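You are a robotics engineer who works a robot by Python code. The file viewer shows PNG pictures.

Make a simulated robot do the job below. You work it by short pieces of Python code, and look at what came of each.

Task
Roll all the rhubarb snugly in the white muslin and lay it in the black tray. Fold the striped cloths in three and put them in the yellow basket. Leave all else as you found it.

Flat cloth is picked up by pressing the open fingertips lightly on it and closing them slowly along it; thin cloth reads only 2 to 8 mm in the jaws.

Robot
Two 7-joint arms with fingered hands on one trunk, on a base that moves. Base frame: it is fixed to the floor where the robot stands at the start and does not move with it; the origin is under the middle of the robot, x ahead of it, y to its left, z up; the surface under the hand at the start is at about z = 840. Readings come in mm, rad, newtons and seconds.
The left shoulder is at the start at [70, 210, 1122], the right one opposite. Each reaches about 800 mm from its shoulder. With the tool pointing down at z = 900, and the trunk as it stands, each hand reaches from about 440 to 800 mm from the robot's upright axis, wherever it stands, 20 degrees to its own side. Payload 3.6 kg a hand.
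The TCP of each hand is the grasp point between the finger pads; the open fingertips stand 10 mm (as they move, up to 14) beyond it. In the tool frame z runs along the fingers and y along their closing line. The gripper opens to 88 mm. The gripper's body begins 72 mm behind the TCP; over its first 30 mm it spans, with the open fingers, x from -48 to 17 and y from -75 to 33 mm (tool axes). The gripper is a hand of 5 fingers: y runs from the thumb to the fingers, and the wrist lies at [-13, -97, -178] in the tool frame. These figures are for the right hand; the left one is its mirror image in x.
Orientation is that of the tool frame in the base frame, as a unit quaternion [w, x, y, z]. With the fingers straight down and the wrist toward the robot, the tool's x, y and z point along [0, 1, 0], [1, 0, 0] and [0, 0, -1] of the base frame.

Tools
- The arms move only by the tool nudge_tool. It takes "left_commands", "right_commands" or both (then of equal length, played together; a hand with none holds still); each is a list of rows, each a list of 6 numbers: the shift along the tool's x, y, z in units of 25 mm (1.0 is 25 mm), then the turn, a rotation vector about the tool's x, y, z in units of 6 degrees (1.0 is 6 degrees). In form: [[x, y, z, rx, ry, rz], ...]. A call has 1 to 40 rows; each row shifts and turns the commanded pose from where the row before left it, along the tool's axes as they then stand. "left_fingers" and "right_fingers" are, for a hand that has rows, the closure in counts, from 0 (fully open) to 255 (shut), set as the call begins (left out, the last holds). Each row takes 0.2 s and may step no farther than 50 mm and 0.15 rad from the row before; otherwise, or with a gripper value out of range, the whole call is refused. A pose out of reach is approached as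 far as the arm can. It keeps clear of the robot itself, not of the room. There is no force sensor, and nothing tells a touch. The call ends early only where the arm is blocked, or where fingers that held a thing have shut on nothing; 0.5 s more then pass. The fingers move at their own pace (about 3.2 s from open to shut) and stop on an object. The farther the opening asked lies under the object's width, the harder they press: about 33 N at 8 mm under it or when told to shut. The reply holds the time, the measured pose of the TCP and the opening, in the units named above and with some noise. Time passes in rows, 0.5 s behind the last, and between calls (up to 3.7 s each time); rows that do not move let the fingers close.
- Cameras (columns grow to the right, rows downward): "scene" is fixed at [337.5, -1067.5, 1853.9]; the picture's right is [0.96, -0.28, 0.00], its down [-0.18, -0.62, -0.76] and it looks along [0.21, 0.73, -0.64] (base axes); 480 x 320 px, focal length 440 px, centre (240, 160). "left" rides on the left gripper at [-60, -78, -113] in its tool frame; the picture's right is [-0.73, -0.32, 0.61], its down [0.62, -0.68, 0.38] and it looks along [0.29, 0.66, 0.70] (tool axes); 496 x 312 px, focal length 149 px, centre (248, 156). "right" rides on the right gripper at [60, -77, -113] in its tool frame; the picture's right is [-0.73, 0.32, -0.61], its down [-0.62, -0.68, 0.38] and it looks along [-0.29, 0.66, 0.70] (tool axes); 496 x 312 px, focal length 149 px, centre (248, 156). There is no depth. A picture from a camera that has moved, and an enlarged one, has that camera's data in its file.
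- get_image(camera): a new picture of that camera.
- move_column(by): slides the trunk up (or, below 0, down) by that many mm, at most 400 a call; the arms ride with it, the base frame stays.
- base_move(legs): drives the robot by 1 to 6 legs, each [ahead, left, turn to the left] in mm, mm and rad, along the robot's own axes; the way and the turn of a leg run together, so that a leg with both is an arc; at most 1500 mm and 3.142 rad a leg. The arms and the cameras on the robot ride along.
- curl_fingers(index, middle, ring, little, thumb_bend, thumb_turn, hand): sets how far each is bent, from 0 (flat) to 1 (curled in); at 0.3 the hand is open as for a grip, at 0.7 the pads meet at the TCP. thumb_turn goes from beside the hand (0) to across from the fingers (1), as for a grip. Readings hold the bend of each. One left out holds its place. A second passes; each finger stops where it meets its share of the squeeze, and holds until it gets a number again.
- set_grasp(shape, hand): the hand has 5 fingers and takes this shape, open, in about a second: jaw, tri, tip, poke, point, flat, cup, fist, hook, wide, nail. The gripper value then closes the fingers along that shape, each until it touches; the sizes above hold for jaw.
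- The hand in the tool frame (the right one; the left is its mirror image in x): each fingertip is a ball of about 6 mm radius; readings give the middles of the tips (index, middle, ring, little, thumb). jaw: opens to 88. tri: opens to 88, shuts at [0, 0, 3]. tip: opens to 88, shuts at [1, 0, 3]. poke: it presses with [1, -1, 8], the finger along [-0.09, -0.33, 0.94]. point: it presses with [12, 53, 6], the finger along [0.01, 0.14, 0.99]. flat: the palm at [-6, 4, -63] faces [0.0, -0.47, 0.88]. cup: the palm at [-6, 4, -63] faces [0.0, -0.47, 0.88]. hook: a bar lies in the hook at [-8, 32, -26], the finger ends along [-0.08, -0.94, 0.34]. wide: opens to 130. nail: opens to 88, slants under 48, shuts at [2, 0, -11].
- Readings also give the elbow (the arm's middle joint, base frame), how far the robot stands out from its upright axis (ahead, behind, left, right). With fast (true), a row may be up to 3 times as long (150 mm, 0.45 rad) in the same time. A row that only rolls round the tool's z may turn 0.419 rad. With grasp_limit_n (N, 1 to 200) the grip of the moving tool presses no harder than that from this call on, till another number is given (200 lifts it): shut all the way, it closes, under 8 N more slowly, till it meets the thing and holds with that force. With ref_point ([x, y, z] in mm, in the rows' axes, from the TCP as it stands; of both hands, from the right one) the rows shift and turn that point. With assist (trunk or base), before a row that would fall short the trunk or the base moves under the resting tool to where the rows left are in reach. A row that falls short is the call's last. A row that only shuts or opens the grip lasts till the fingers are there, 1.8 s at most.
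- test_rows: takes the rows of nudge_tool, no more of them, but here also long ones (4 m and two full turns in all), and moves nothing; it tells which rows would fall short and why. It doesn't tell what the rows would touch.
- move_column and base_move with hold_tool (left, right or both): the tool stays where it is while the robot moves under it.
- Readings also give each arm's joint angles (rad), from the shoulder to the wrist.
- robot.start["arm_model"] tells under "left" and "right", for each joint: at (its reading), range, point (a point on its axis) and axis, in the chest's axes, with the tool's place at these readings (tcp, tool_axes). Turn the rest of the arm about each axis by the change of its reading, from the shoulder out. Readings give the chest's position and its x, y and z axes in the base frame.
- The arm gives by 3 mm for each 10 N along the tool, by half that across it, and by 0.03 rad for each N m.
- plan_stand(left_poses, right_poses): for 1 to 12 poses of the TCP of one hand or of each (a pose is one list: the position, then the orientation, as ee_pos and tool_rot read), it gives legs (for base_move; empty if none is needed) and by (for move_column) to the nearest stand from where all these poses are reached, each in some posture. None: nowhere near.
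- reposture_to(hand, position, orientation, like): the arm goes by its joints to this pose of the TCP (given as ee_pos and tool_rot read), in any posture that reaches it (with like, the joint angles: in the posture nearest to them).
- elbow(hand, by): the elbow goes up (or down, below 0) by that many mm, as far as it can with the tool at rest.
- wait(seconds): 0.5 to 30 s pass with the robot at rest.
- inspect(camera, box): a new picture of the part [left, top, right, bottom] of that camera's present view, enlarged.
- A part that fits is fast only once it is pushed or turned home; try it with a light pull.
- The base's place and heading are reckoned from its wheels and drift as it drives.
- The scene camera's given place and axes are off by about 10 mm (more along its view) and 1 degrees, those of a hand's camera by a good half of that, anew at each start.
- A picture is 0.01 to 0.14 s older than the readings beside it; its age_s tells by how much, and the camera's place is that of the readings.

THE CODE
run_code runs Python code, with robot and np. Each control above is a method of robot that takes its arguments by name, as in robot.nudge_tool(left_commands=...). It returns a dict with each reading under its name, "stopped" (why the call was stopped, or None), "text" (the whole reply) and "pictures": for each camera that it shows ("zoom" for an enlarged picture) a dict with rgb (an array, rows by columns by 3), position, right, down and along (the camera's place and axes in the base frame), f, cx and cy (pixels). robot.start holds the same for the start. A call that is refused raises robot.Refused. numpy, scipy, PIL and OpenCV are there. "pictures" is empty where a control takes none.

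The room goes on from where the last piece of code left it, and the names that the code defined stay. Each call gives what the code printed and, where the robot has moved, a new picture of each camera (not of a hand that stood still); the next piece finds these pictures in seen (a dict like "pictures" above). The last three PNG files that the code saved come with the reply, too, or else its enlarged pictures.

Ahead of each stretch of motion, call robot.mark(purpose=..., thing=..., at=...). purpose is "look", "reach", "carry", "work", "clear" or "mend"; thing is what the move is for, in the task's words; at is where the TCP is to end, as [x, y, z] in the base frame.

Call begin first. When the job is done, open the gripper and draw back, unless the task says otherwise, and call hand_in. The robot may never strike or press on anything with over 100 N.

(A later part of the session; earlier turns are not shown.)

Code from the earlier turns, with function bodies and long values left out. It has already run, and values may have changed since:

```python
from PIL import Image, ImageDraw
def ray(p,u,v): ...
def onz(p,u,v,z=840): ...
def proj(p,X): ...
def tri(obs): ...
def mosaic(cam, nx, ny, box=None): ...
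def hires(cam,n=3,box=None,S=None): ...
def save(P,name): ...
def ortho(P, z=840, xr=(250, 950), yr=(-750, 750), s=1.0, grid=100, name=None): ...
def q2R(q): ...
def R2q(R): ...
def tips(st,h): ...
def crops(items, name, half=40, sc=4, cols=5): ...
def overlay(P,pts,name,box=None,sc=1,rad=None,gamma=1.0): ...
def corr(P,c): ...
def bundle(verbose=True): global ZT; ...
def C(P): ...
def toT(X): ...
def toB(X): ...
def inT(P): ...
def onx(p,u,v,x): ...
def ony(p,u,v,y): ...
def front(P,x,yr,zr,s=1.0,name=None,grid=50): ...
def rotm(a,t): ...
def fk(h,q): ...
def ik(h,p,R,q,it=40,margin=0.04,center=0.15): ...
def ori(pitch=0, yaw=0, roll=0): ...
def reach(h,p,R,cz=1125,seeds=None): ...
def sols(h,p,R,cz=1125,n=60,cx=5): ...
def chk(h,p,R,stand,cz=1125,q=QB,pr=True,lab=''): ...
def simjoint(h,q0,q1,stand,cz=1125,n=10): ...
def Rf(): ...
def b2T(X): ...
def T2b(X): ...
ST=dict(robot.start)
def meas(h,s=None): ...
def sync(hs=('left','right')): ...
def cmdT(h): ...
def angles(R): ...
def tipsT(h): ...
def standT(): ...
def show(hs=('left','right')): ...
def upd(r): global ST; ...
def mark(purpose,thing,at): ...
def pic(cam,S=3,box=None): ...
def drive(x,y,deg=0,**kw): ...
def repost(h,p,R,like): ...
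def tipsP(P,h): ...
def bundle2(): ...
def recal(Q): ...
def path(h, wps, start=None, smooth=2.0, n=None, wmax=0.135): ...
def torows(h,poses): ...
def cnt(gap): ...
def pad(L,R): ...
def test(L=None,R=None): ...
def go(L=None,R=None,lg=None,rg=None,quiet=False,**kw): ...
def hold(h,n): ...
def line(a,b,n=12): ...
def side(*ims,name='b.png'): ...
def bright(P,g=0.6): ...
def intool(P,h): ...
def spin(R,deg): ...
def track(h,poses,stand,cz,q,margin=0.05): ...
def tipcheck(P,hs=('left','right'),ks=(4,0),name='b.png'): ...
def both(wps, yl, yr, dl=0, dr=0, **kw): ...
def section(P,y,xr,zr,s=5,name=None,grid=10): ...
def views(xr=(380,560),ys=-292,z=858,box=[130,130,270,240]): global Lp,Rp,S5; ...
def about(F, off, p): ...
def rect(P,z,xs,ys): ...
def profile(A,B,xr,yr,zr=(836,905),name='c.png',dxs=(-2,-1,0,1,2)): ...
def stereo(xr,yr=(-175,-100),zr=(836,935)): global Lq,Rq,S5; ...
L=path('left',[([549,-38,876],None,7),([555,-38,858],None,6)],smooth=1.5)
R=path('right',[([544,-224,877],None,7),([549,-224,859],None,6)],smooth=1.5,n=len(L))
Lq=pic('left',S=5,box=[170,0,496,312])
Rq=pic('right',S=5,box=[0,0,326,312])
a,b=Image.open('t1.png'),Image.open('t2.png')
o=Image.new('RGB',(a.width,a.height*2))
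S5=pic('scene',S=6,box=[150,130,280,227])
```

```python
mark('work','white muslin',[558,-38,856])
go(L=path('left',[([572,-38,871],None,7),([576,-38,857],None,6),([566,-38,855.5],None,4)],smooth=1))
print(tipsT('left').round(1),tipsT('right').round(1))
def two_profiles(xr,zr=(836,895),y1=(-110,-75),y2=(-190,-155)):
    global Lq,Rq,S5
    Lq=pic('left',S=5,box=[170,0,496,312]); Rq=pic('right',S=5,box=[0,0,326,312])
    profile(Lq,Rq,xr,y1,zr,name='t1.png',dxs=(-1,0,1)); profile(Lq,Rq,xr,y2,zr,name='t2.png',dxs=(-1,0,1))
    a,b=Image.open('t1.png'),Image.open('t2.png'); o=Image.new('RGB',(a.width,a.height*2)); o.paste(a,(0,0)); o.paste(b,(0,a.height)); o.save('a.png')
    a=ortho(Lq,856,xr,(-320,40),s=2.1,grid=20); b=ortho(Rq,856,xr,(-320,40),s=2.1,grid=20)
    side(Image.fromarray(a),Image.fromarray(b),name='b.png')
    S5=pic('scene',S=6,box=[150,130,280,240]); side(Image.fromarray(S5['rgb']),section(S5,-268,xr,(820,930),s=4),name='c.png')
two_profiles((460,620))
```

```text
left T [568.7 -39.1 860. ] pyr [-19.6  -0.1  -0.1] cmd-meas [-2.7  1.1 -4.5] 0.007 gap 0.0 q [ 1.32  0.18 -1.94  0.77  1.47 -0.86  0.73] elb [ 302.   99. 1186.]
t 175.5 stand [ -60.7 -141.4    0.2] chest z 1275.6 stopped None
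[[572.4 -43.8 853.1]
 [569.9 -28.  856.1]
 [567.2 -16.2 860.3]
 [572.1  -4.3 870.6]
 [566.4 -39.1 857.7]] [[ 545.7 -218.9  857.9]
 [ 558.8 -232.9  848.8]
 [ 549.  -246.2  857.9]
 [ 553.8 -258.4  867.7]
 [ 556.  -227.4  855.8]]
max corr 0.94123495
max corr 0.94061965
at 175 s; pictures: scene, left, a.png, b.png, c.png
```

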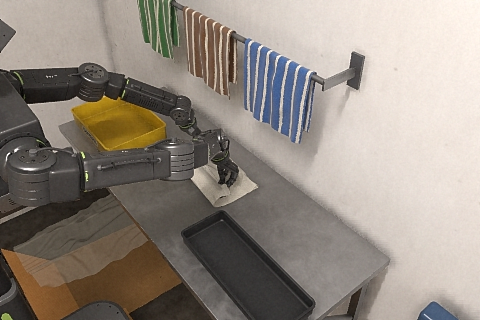

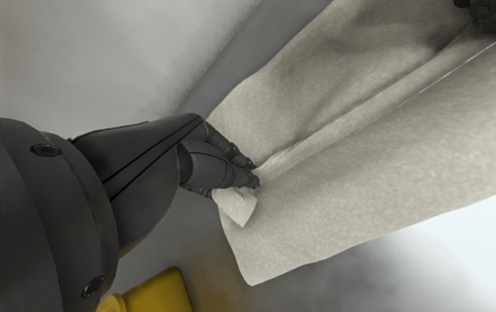

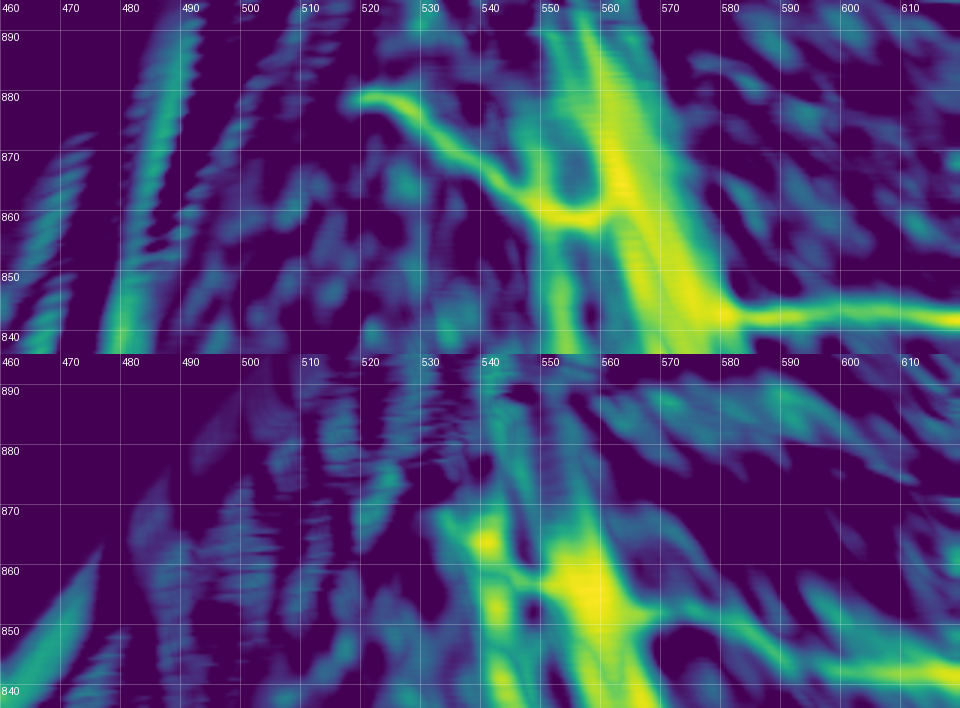

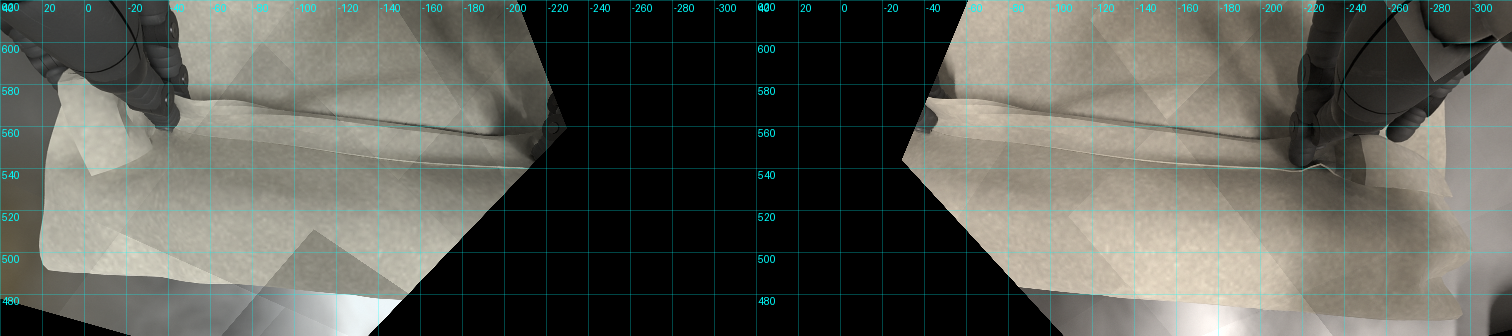

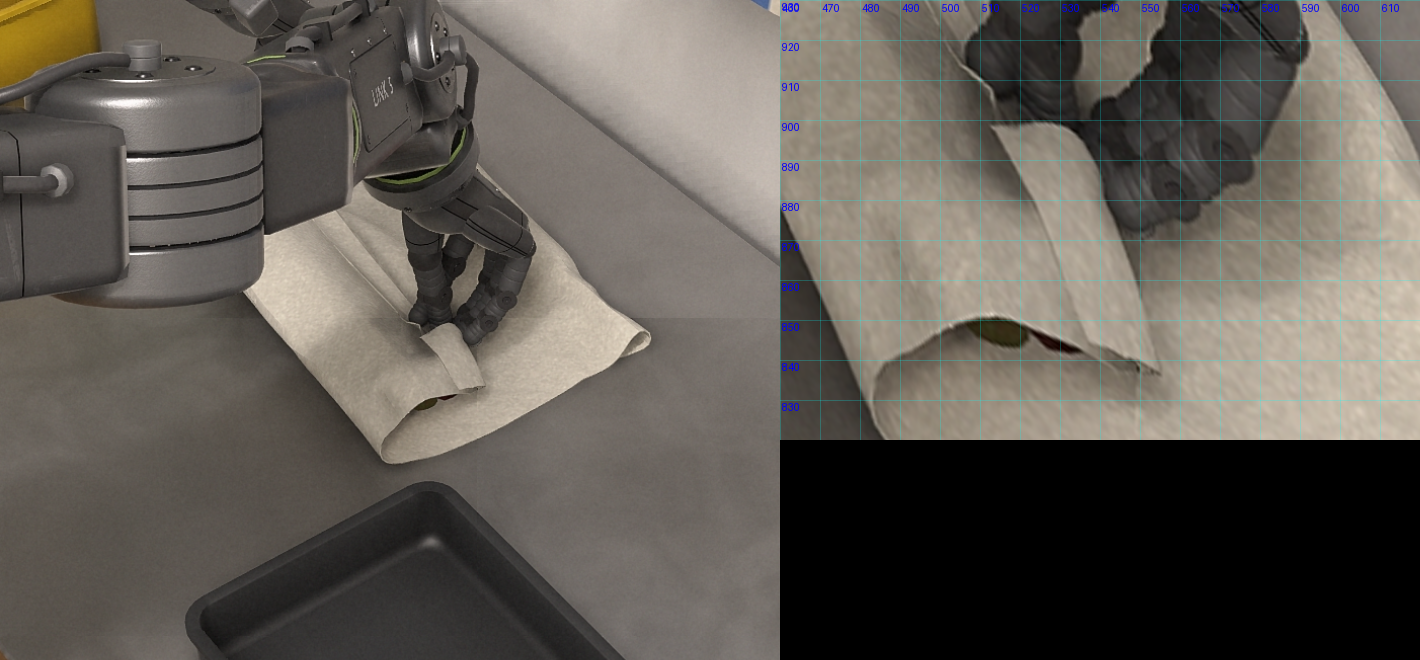

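```python
mark('work','white muslin',[558,-38,854.5])
go(L=path('left',[([574,-38,864],None,6),([583,-38,863],None,6),([585,-38,854.5],None,5),([559,-38,854.5],None,5)],smooth=1))
print(tipsT('left').round(1),tipsT('right').round(1))
two_profiles((450,610))
```

```text
left T [560.7 -38.3 857.5] pyr [-19.8  -0.1  -0.1] cmd-meas [-1.7  0.3 -3. ] 0.004 gap 0.0 q [ 1.35  0.21 -2.    0.85  1.48 -0.84  0.79] elb [ 303.  108. 1192.]
t 178.4 stand [ -60.8 -141.3    0.2] chest z 1273.7 stopped None
[[564.4 -43.1 850.6]
 [560.3 -27.4 854.5]
 [559.2 -15.4 857.8]
 [564.2  -3.5 868.1]
 [556.9 -38.  855.7]] [[ 546.  -218.9  857.8]
 [ 559.2 -232.9  848.7]
 [ 549.3 -246.2  857.8]
 [ 554.1 -258.4  867.6]
 [ 556.3 -227.4  855.7]]
max corr 0.9208319
max corr 0.9560441
at 178 s; pictures: scene, left, a.png, b.png, c.png
```

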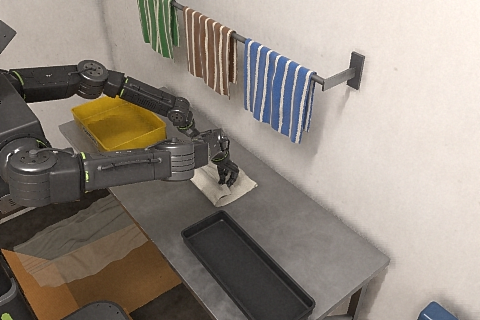

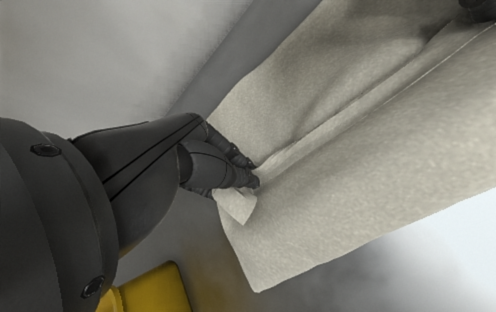

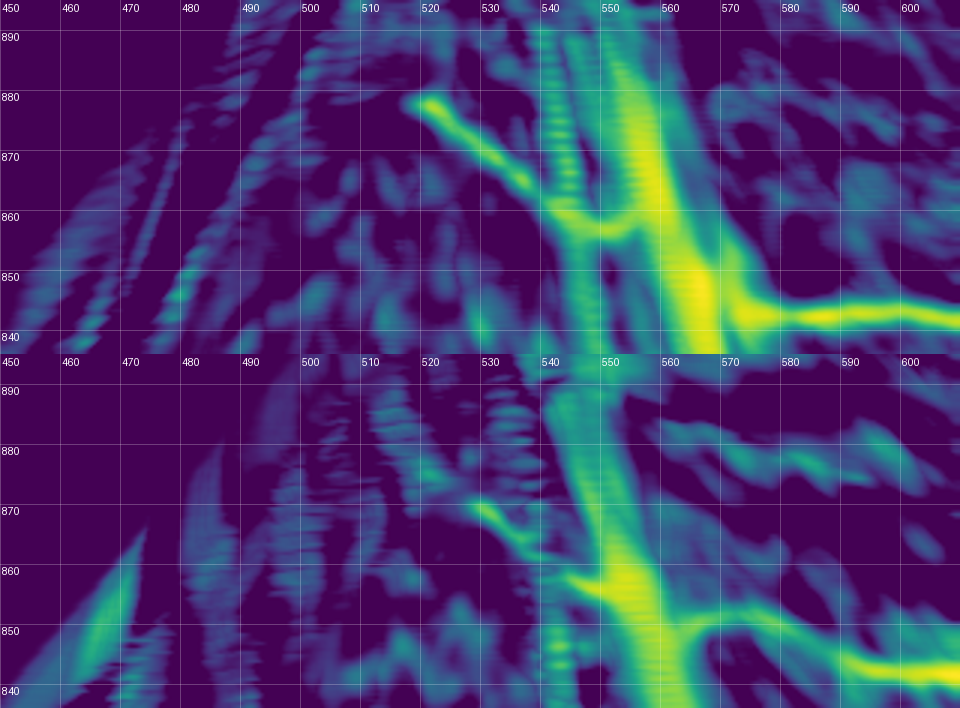

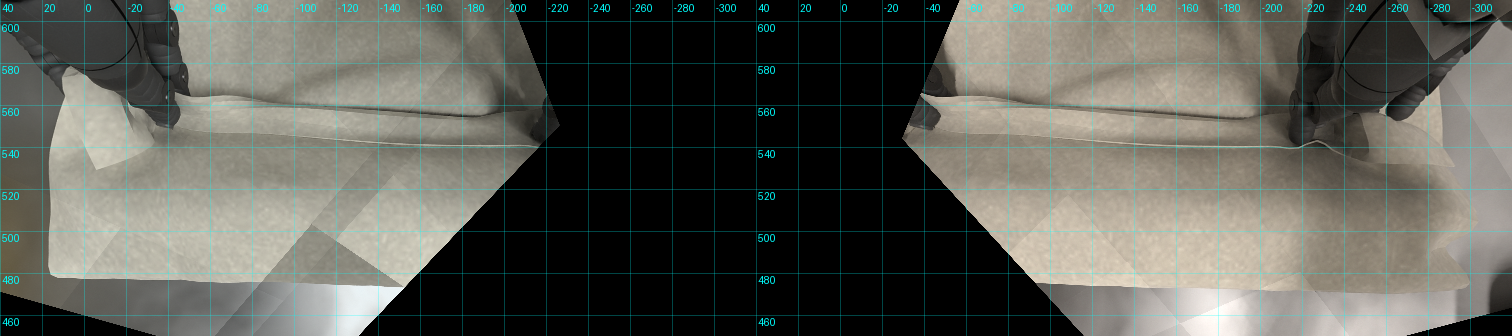

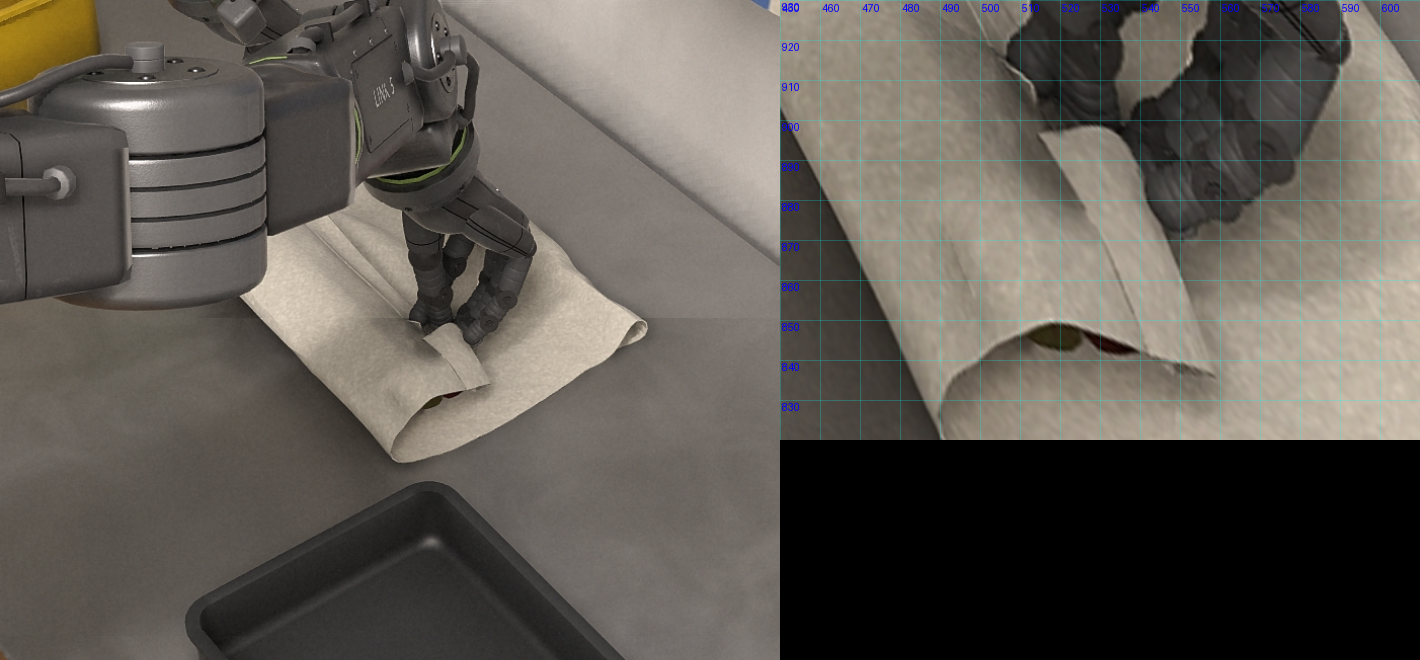

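```python
def thumbfix(Th,g,p):
    return about(Th,(-(g/2+6.5),2.5),p)
wl=[];wr=[]
for g,p in [(8,-17),(19,-12),(31,-9)]:
    x,z=thumbfix((555,853.3),g,p); wl.append(([x,-40,z],ori(p,0),3.4))
    x,z=thumbfix((548,853.0),g,p); wr.append(([x,-224,z],ori(p,0),4.2))
L=path('left',wl,smooth=0.6); R=path('right',wr,smooth=0.6,n=len(L)); print(len(L),len(R),wl[-1][0],wr[-1][0])
mark('work','white muslin',wr[-1][0])
go(L,R,lg=31,rg=31)
print(tipsT('left').round(1),tipsT('right').round(1))
two_profiles((460,640))
```

```text
7 7 [np.float64(577.1202296556936), -40, np.float64(852.3276626206027)] [np.float64(570.1202296556936), -224, np.float64(852.0276626206028)]
left T [576.9 -39.9 852.7] pyr [-8.9 -0.1  0.2] cmd-meas [ 0.2 -0.1 -0.4] 0.004 gap 25.5 q [ 1.37  0.24 -2.08  0.97  1.2  -0.69  1.09] elb [ 303.  118. 1195.]
right T [ 570.3 -222.8  852.2] pyr [-8.9  0.3  0.2] cmd-meas [-0.1 -1.2 -0.2] 0.006 gap 29.0 q [ 1.33  0.24 -2.    1.    1.12 -0.74  1.13] elb [ 302. -397. 1187.]
t 180.4 stand [ -60.8 -141.3    0.2] chest z 1273.7 stopped None
[[593.2 -44.7 846.8]
 [595.3 -30.6 847.2]
 [595.6 -17.1 849.4]
 [600.   -3.7 859.6]
 [559.9 -40.7 852.9]] [[ 589.4 -218.4  846. ]
 [ 591.3 -231.7  845.2]
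 [ 592.6 -245.   849. ]
 [ 595.2 -257.6  859.2]
 [ 547.9 -223.3  852.4]]
max corr 0.964099
max corr 0.9459981
at 181 s; pictures: scene, right, left, a.png, b.png, c.png
```

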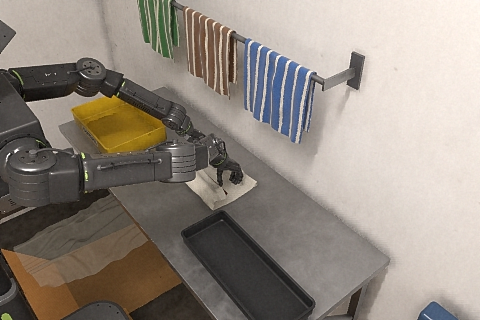

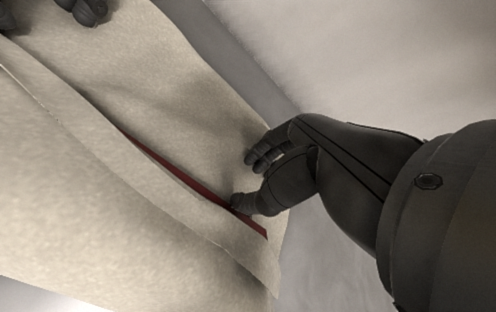

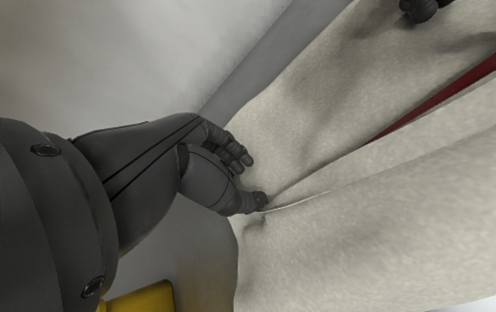

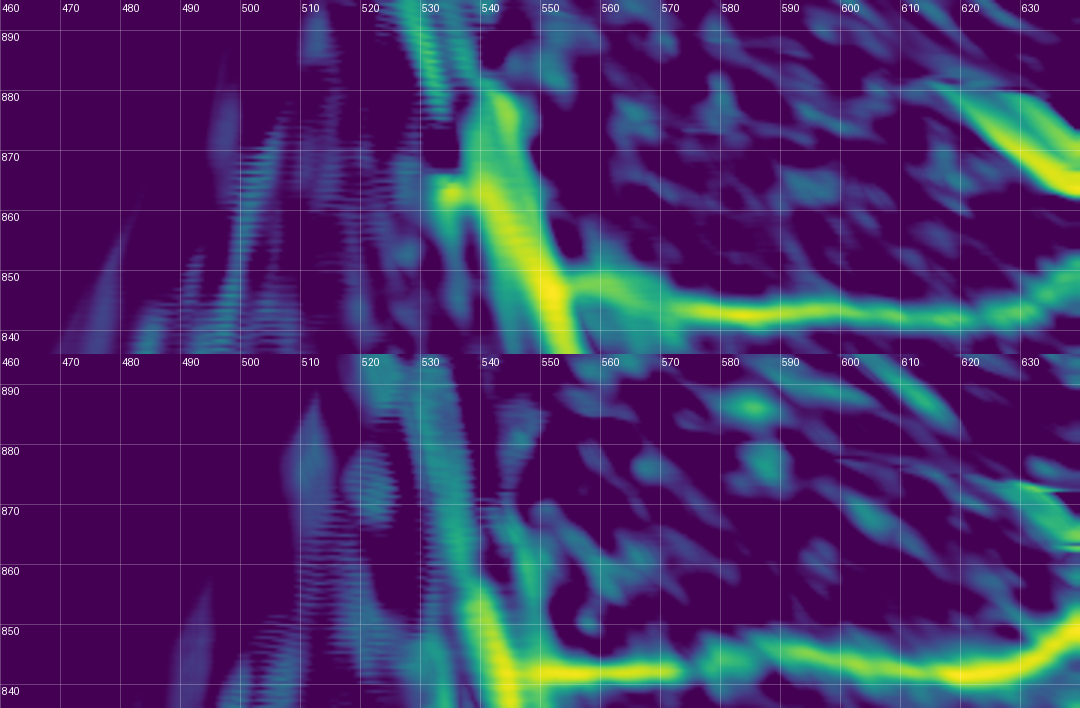

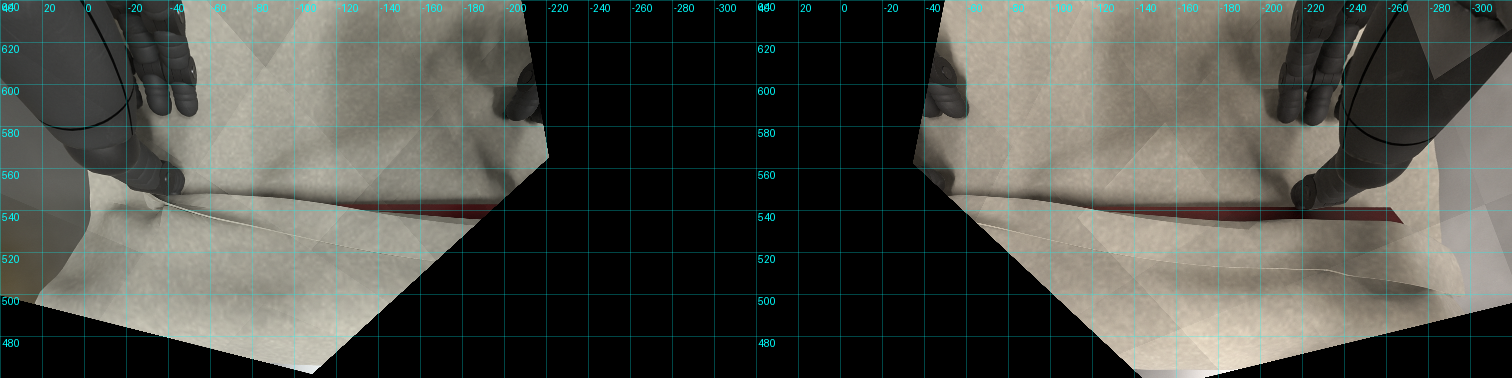

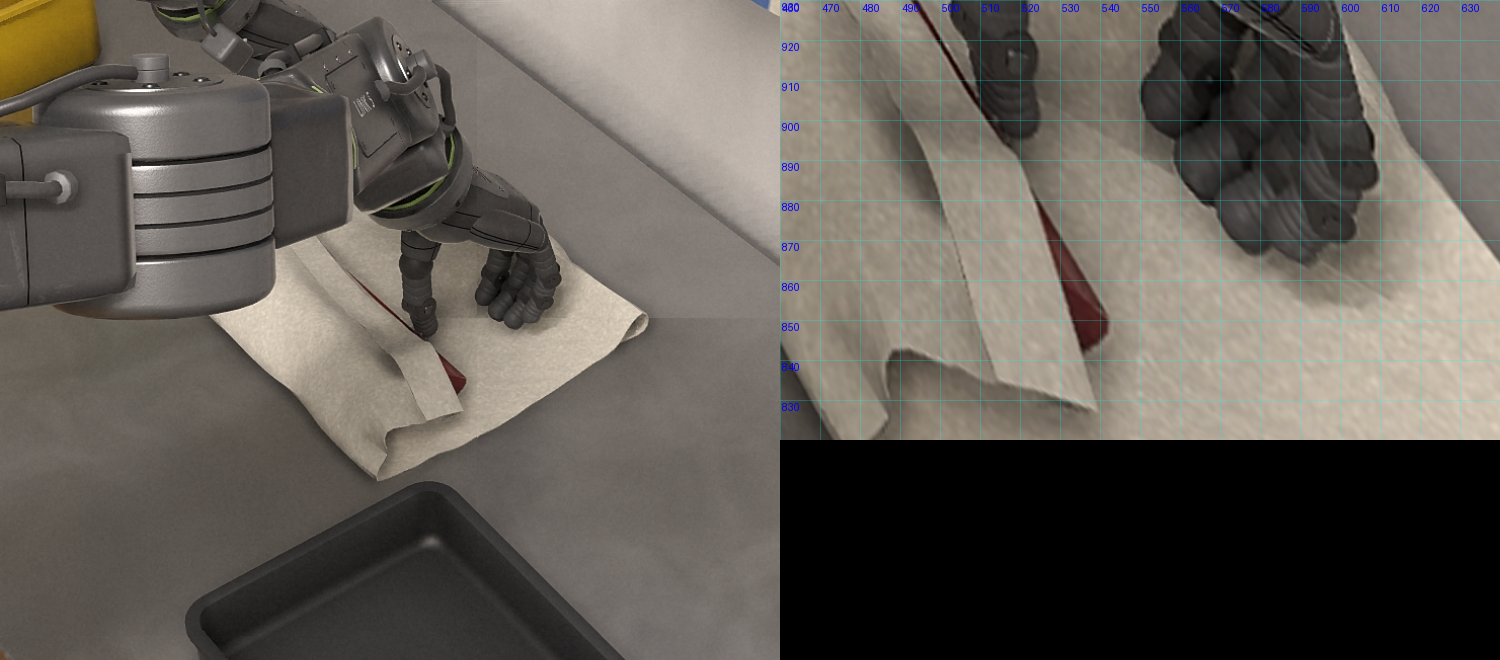

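```python
a=ortho(S5,850,(400,720),(-330,40),s=2.2,grid=20,name='a.png')
side(bright(Lq,0.9).resize((782,749)),bright(Rq,0.9).resize((782,749)),name='b.png')
Z=pic('scene',S=6,box=[175,170,255,224]); Image.fromarray(Z['rgb']).resize((1200,810),Image.BICUBIC).save('c.png')
```

```text
at 181 s; pictures: a.png, b.png, c.png
```

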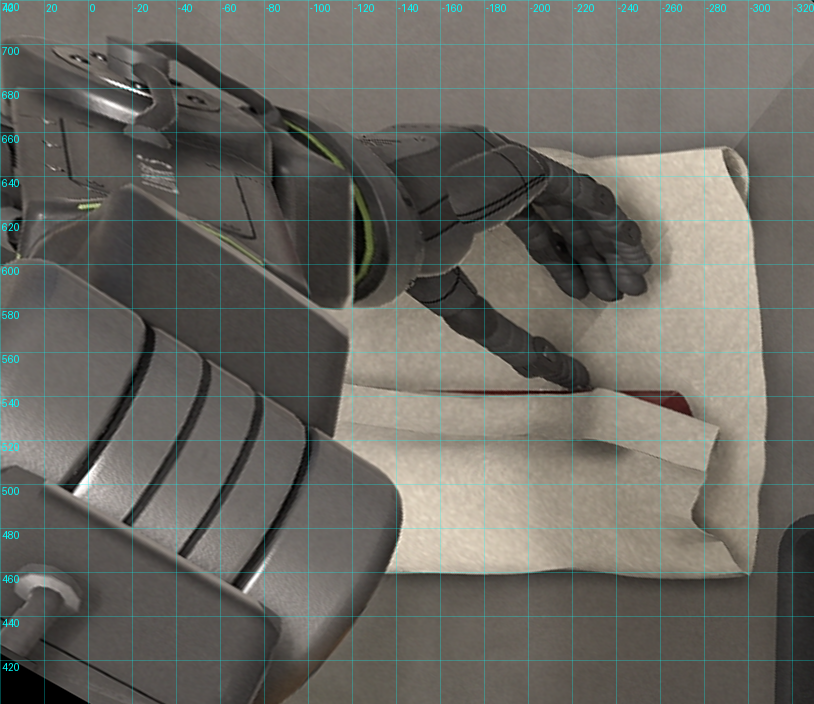

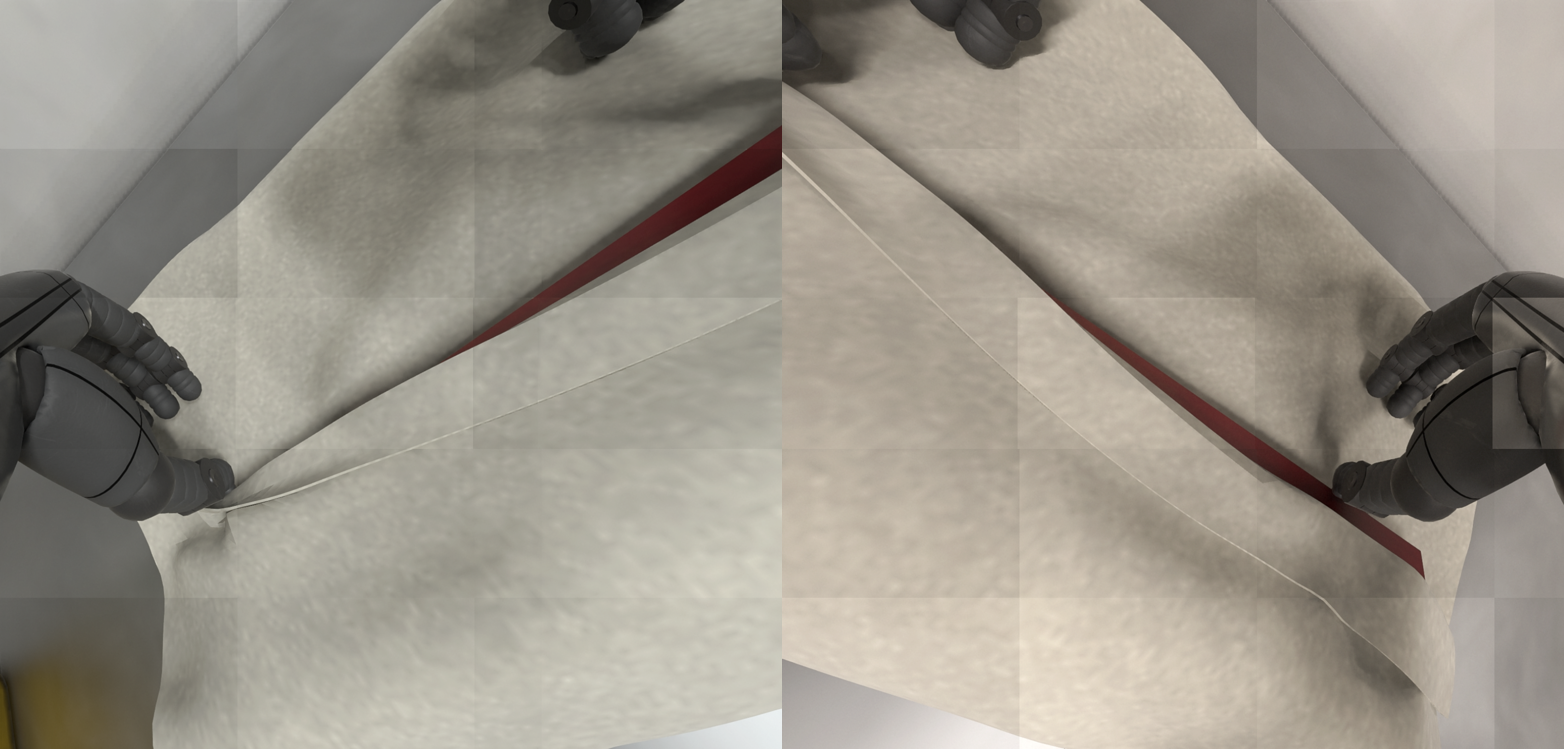

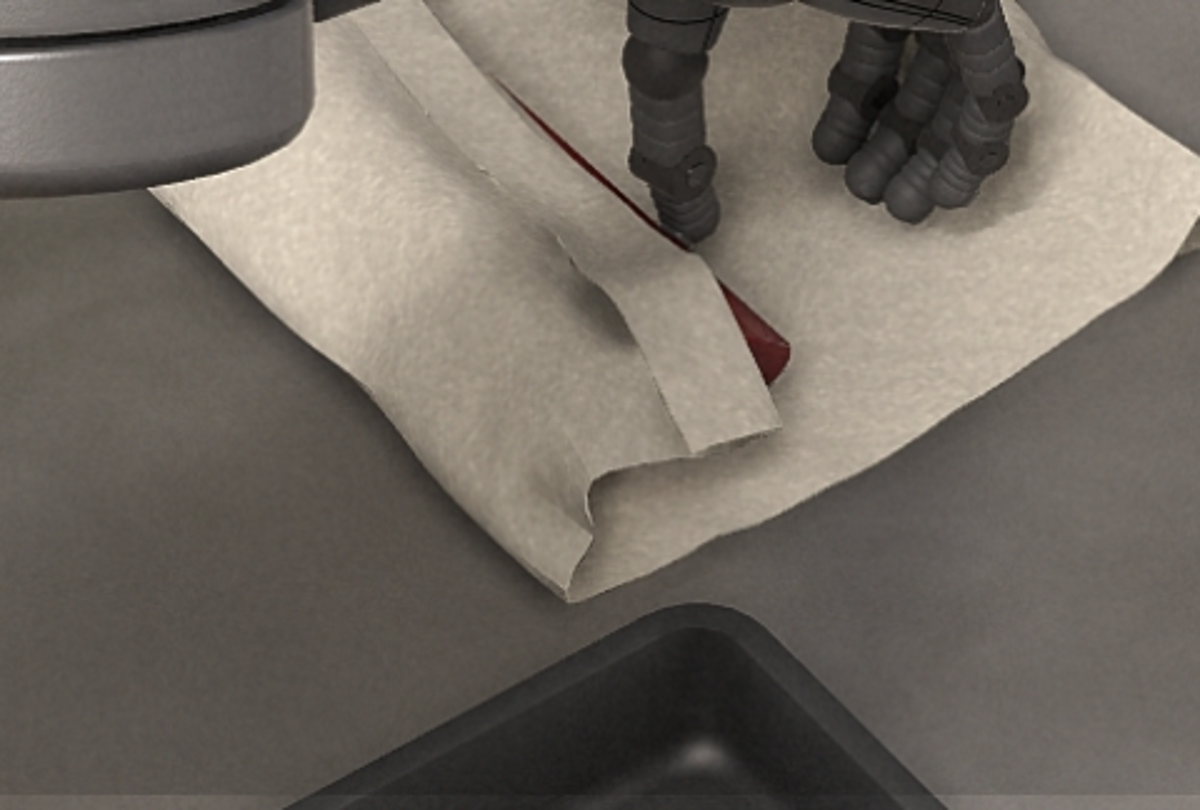

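```python
import inspect as _insp
show()
S=pic('scene')
print(S['rgb'].shape)
```

```text
left T [576.9 -39.9 852.7] pyr [-8.9 -0.1  0.2] cmd-meas [ 0.2 -0.1 -0.4] 0.004 gap 25.5 q [ 1.37  0.24 -2.08  0.97  1.2  -0.69  1.09] elb [ 303.  118. 1195.]
right T [ 570.3 -222.8  852.2] pyr [-8.9  0.3  0.2] cmd-meas [-0.1 -1.2 -0.2] 0.006 gap 29.0 q [ 1.33  0.24 -2.    1.    1.12 -0.74  1.13] elb [ 302. -397. 1187.]
t 180.4 stand [ -60.8 -141.3    0.2] chest z 1273.7 stopped None
(960, 1440, 3)
at 181 s; pictures: 1656_zoom.png, 1657_zoom.png, 1658_zoom.png
```

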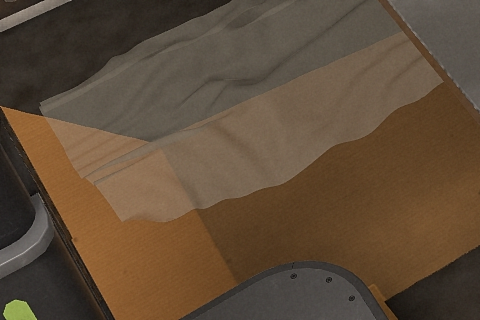

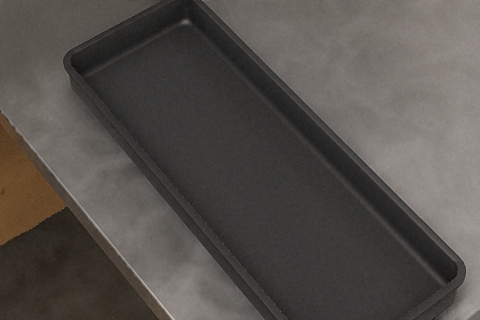

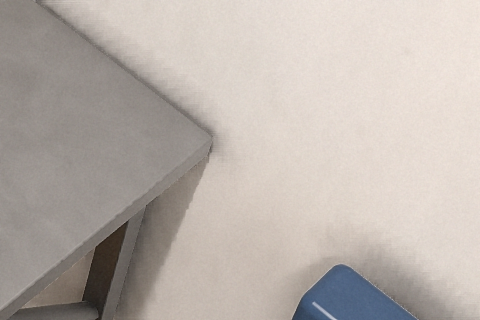

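```python
from PIL import Image
Image.fromarray(S['rgb']).save('a.png')
PL=pic('left'); PR=pic('right')
Image.fromarray(PL['rgb']).save('b.png'); Image.fromarray(PR['rgb']).save('c.png')
```

```text
at 181 s; pictures: a.png, b.png, c.png
```

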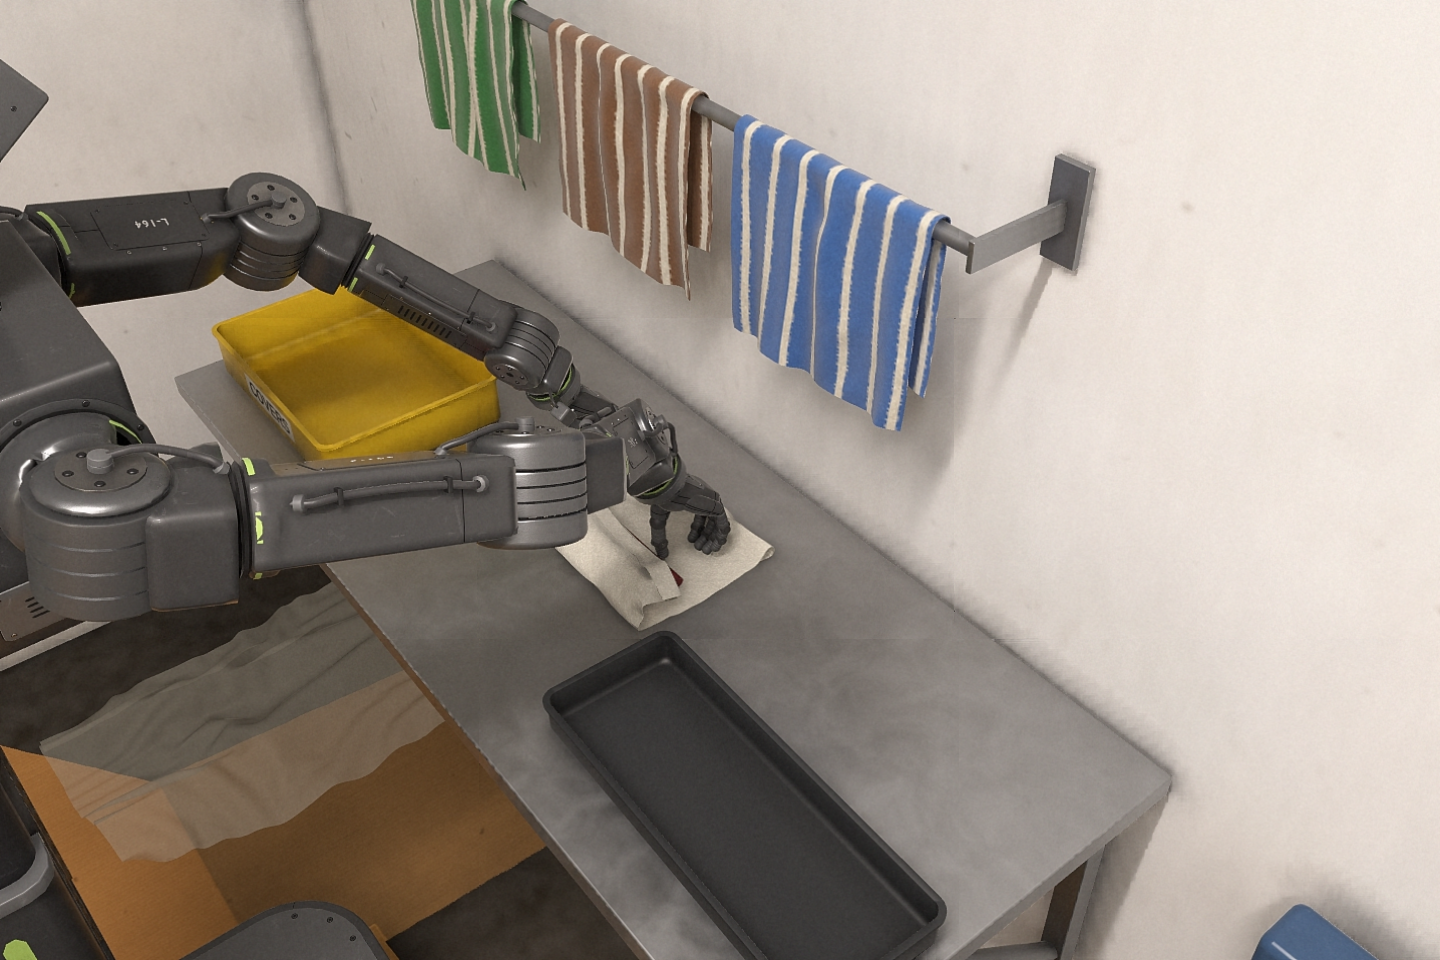

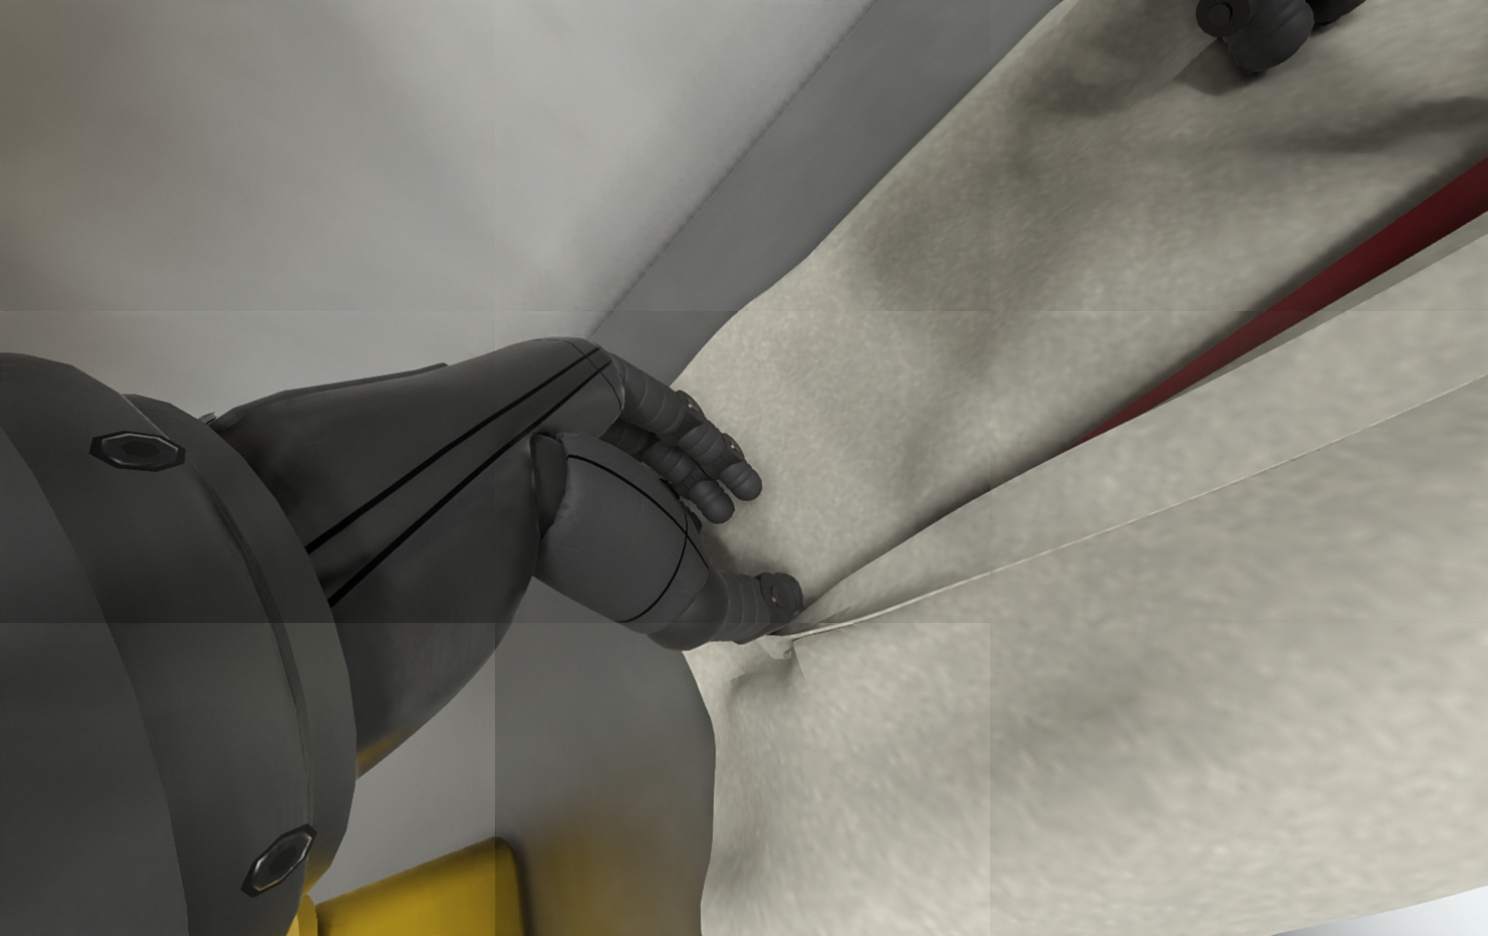

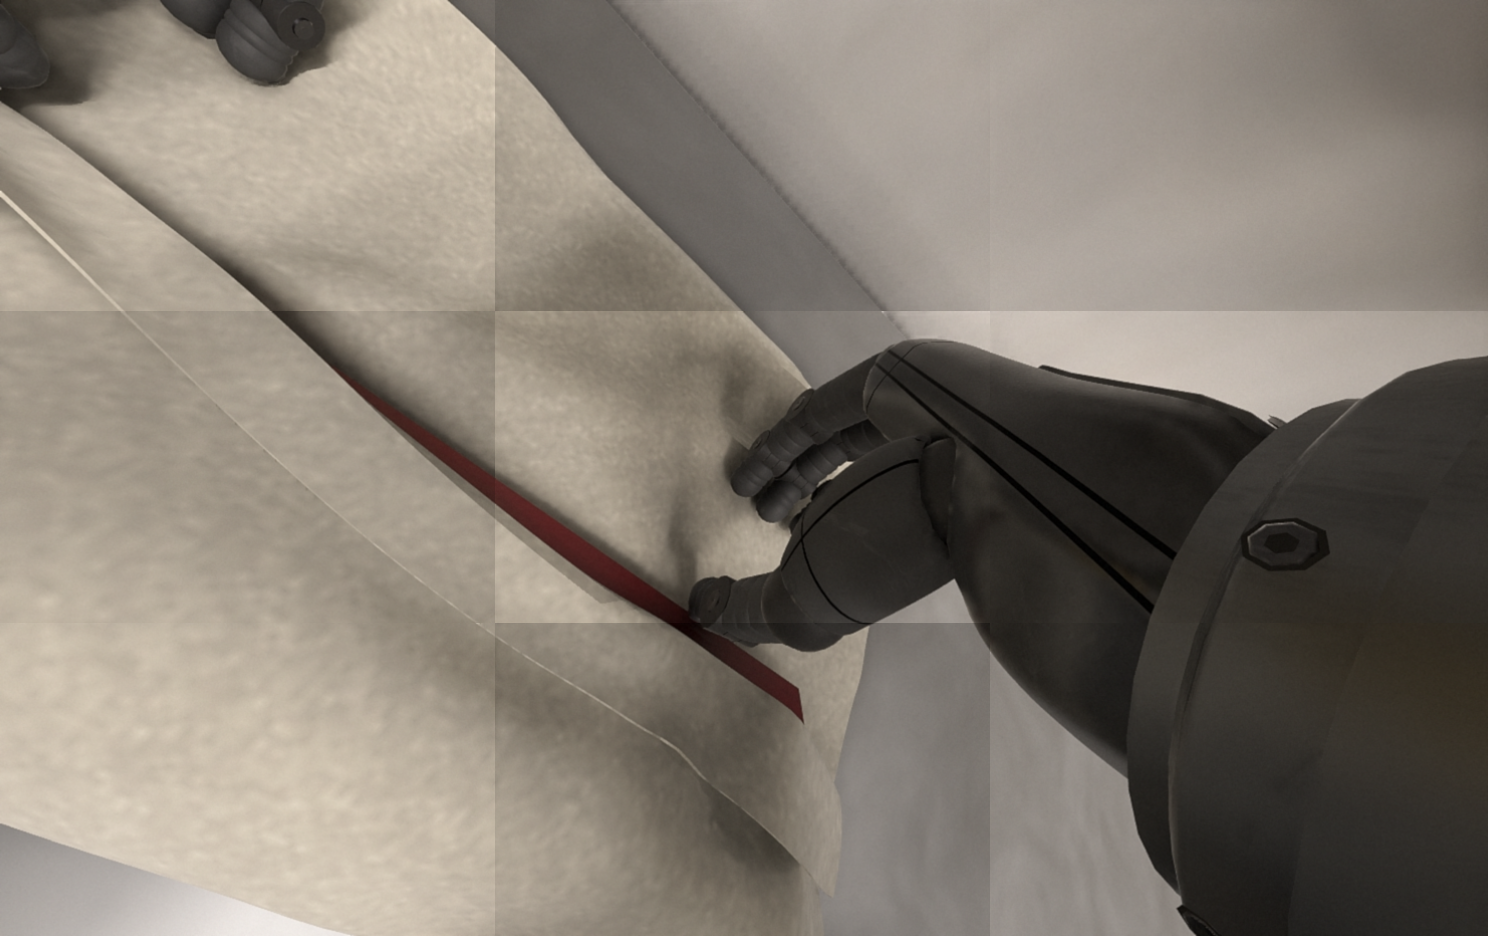

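```python
a=ortho(PL,843,(440,720),(-330,50),s=1.9,grid=20); b=ortho(PR,843,(440,720),(-330,50),s=1.9,grid=20)
side(Image.fromarray(a),Image.fromarray(b),name='a.png')
S5=pic('scene',S=6,box=[170,140,280,220]); 
side(Image.fromarray(S5['rgb']),Image.fromarray(ortho(S5,843,(440,720),(-330,50),s=1.9,grid=20)),name='b.png')
print(tipsT('left').round(1)); print(tipsT('right').round(1))
```

```text
[[593.2 -44.7 846.8]
 [595.3 -30.6 847.2]
 [595.6 -17.1 849.4]
 [600.   -3.7 859.6]
 [559.9 -40.7 852.9]]
[[ 589.4 -218.4  846. ]
 [ 591.3 -231.7  845.2]
 [ 592.6 -245.   849. ]
 [ 595.2 -257.6  859.2]
 [ 547.9 -223.3  852.4]]
at 181 s; pictures: a.png, b.png
```

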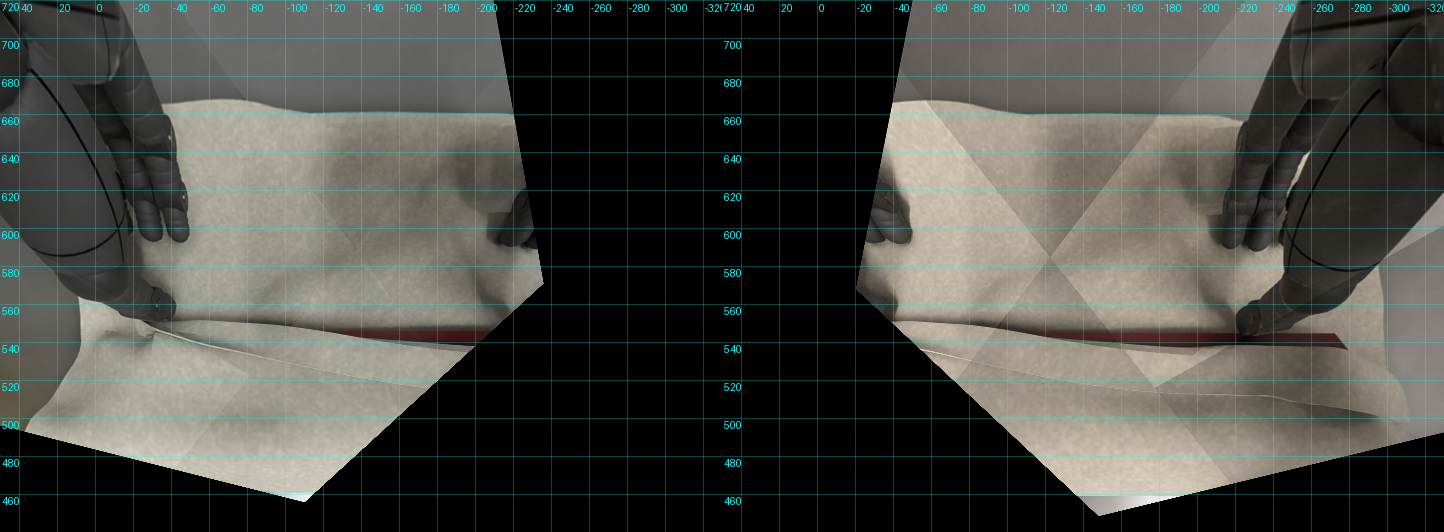

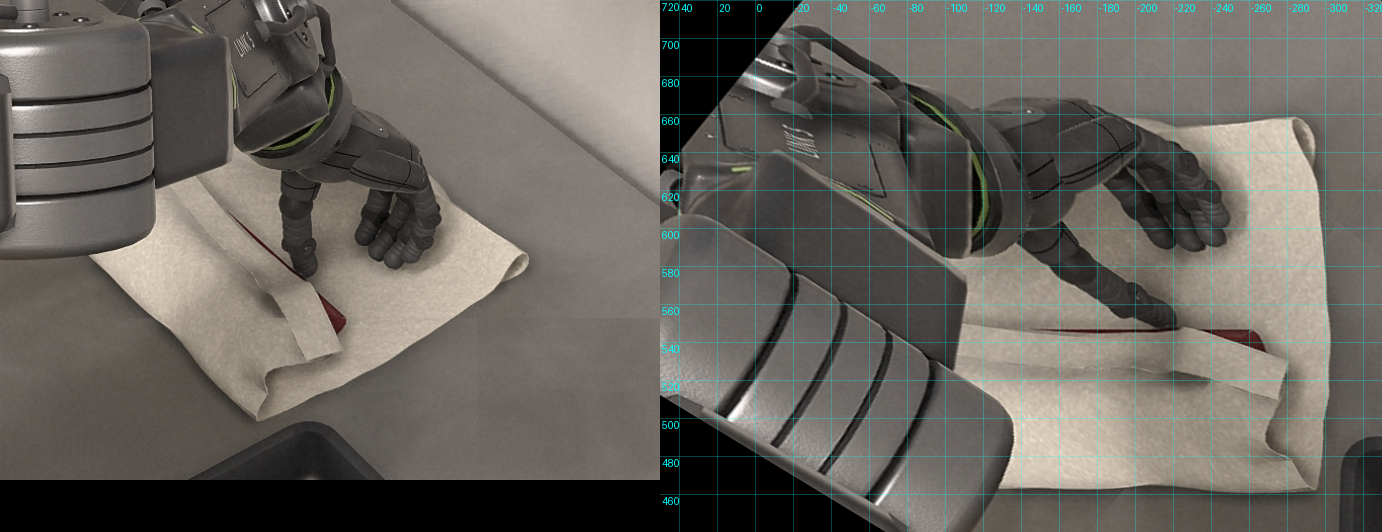

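```python
Lq=pic('left',S=6,box=[200,0,440,170]); Rq=pic('right',S=6,box=[60,0,300,170])
profile(Lq,Rq,(590,690),(-75,-50),(834,870),name='t1.png',dxs=(-1,0,1)); profile(Lq,Rq,(590,690),(-145,-115),(834,870),name='t2.png',dxs=(-1,0,1)); profile(Lq,Rq,(590,690),(-205,-180),(834,870),name='t3.png',dxs=(-1,0,1))
ims=[Image.open(f't{i}.png') for i in (1,2,3)]; o=Image.new('RGB',(ims[0].width,sum(i.height for i in ims))); y=0
for i in ims: o.paste(i,(0,y)); y+=i.height
o.save('a.png')
side(Image.fromarray(bright(Lq,1.4)['rgb']) if isinstance(bright(Lq,1.4),dict) else Image.fromarray(Lq['rgb']),name='b.png')
S6=pic('scene',S=6,box=[225,160,270,200]); 
side(Image.fromarray(S6['rgb']).resize((810,720),Image.BICUBIC),section(S6,-297,(590,680),(825,885),s=7),name='c.png')
```

```text
max corr 0.9855019
max corr 0.9819902
max corr 0.9764901
at 181 s; pictures: a.png, b.png, c.png
```

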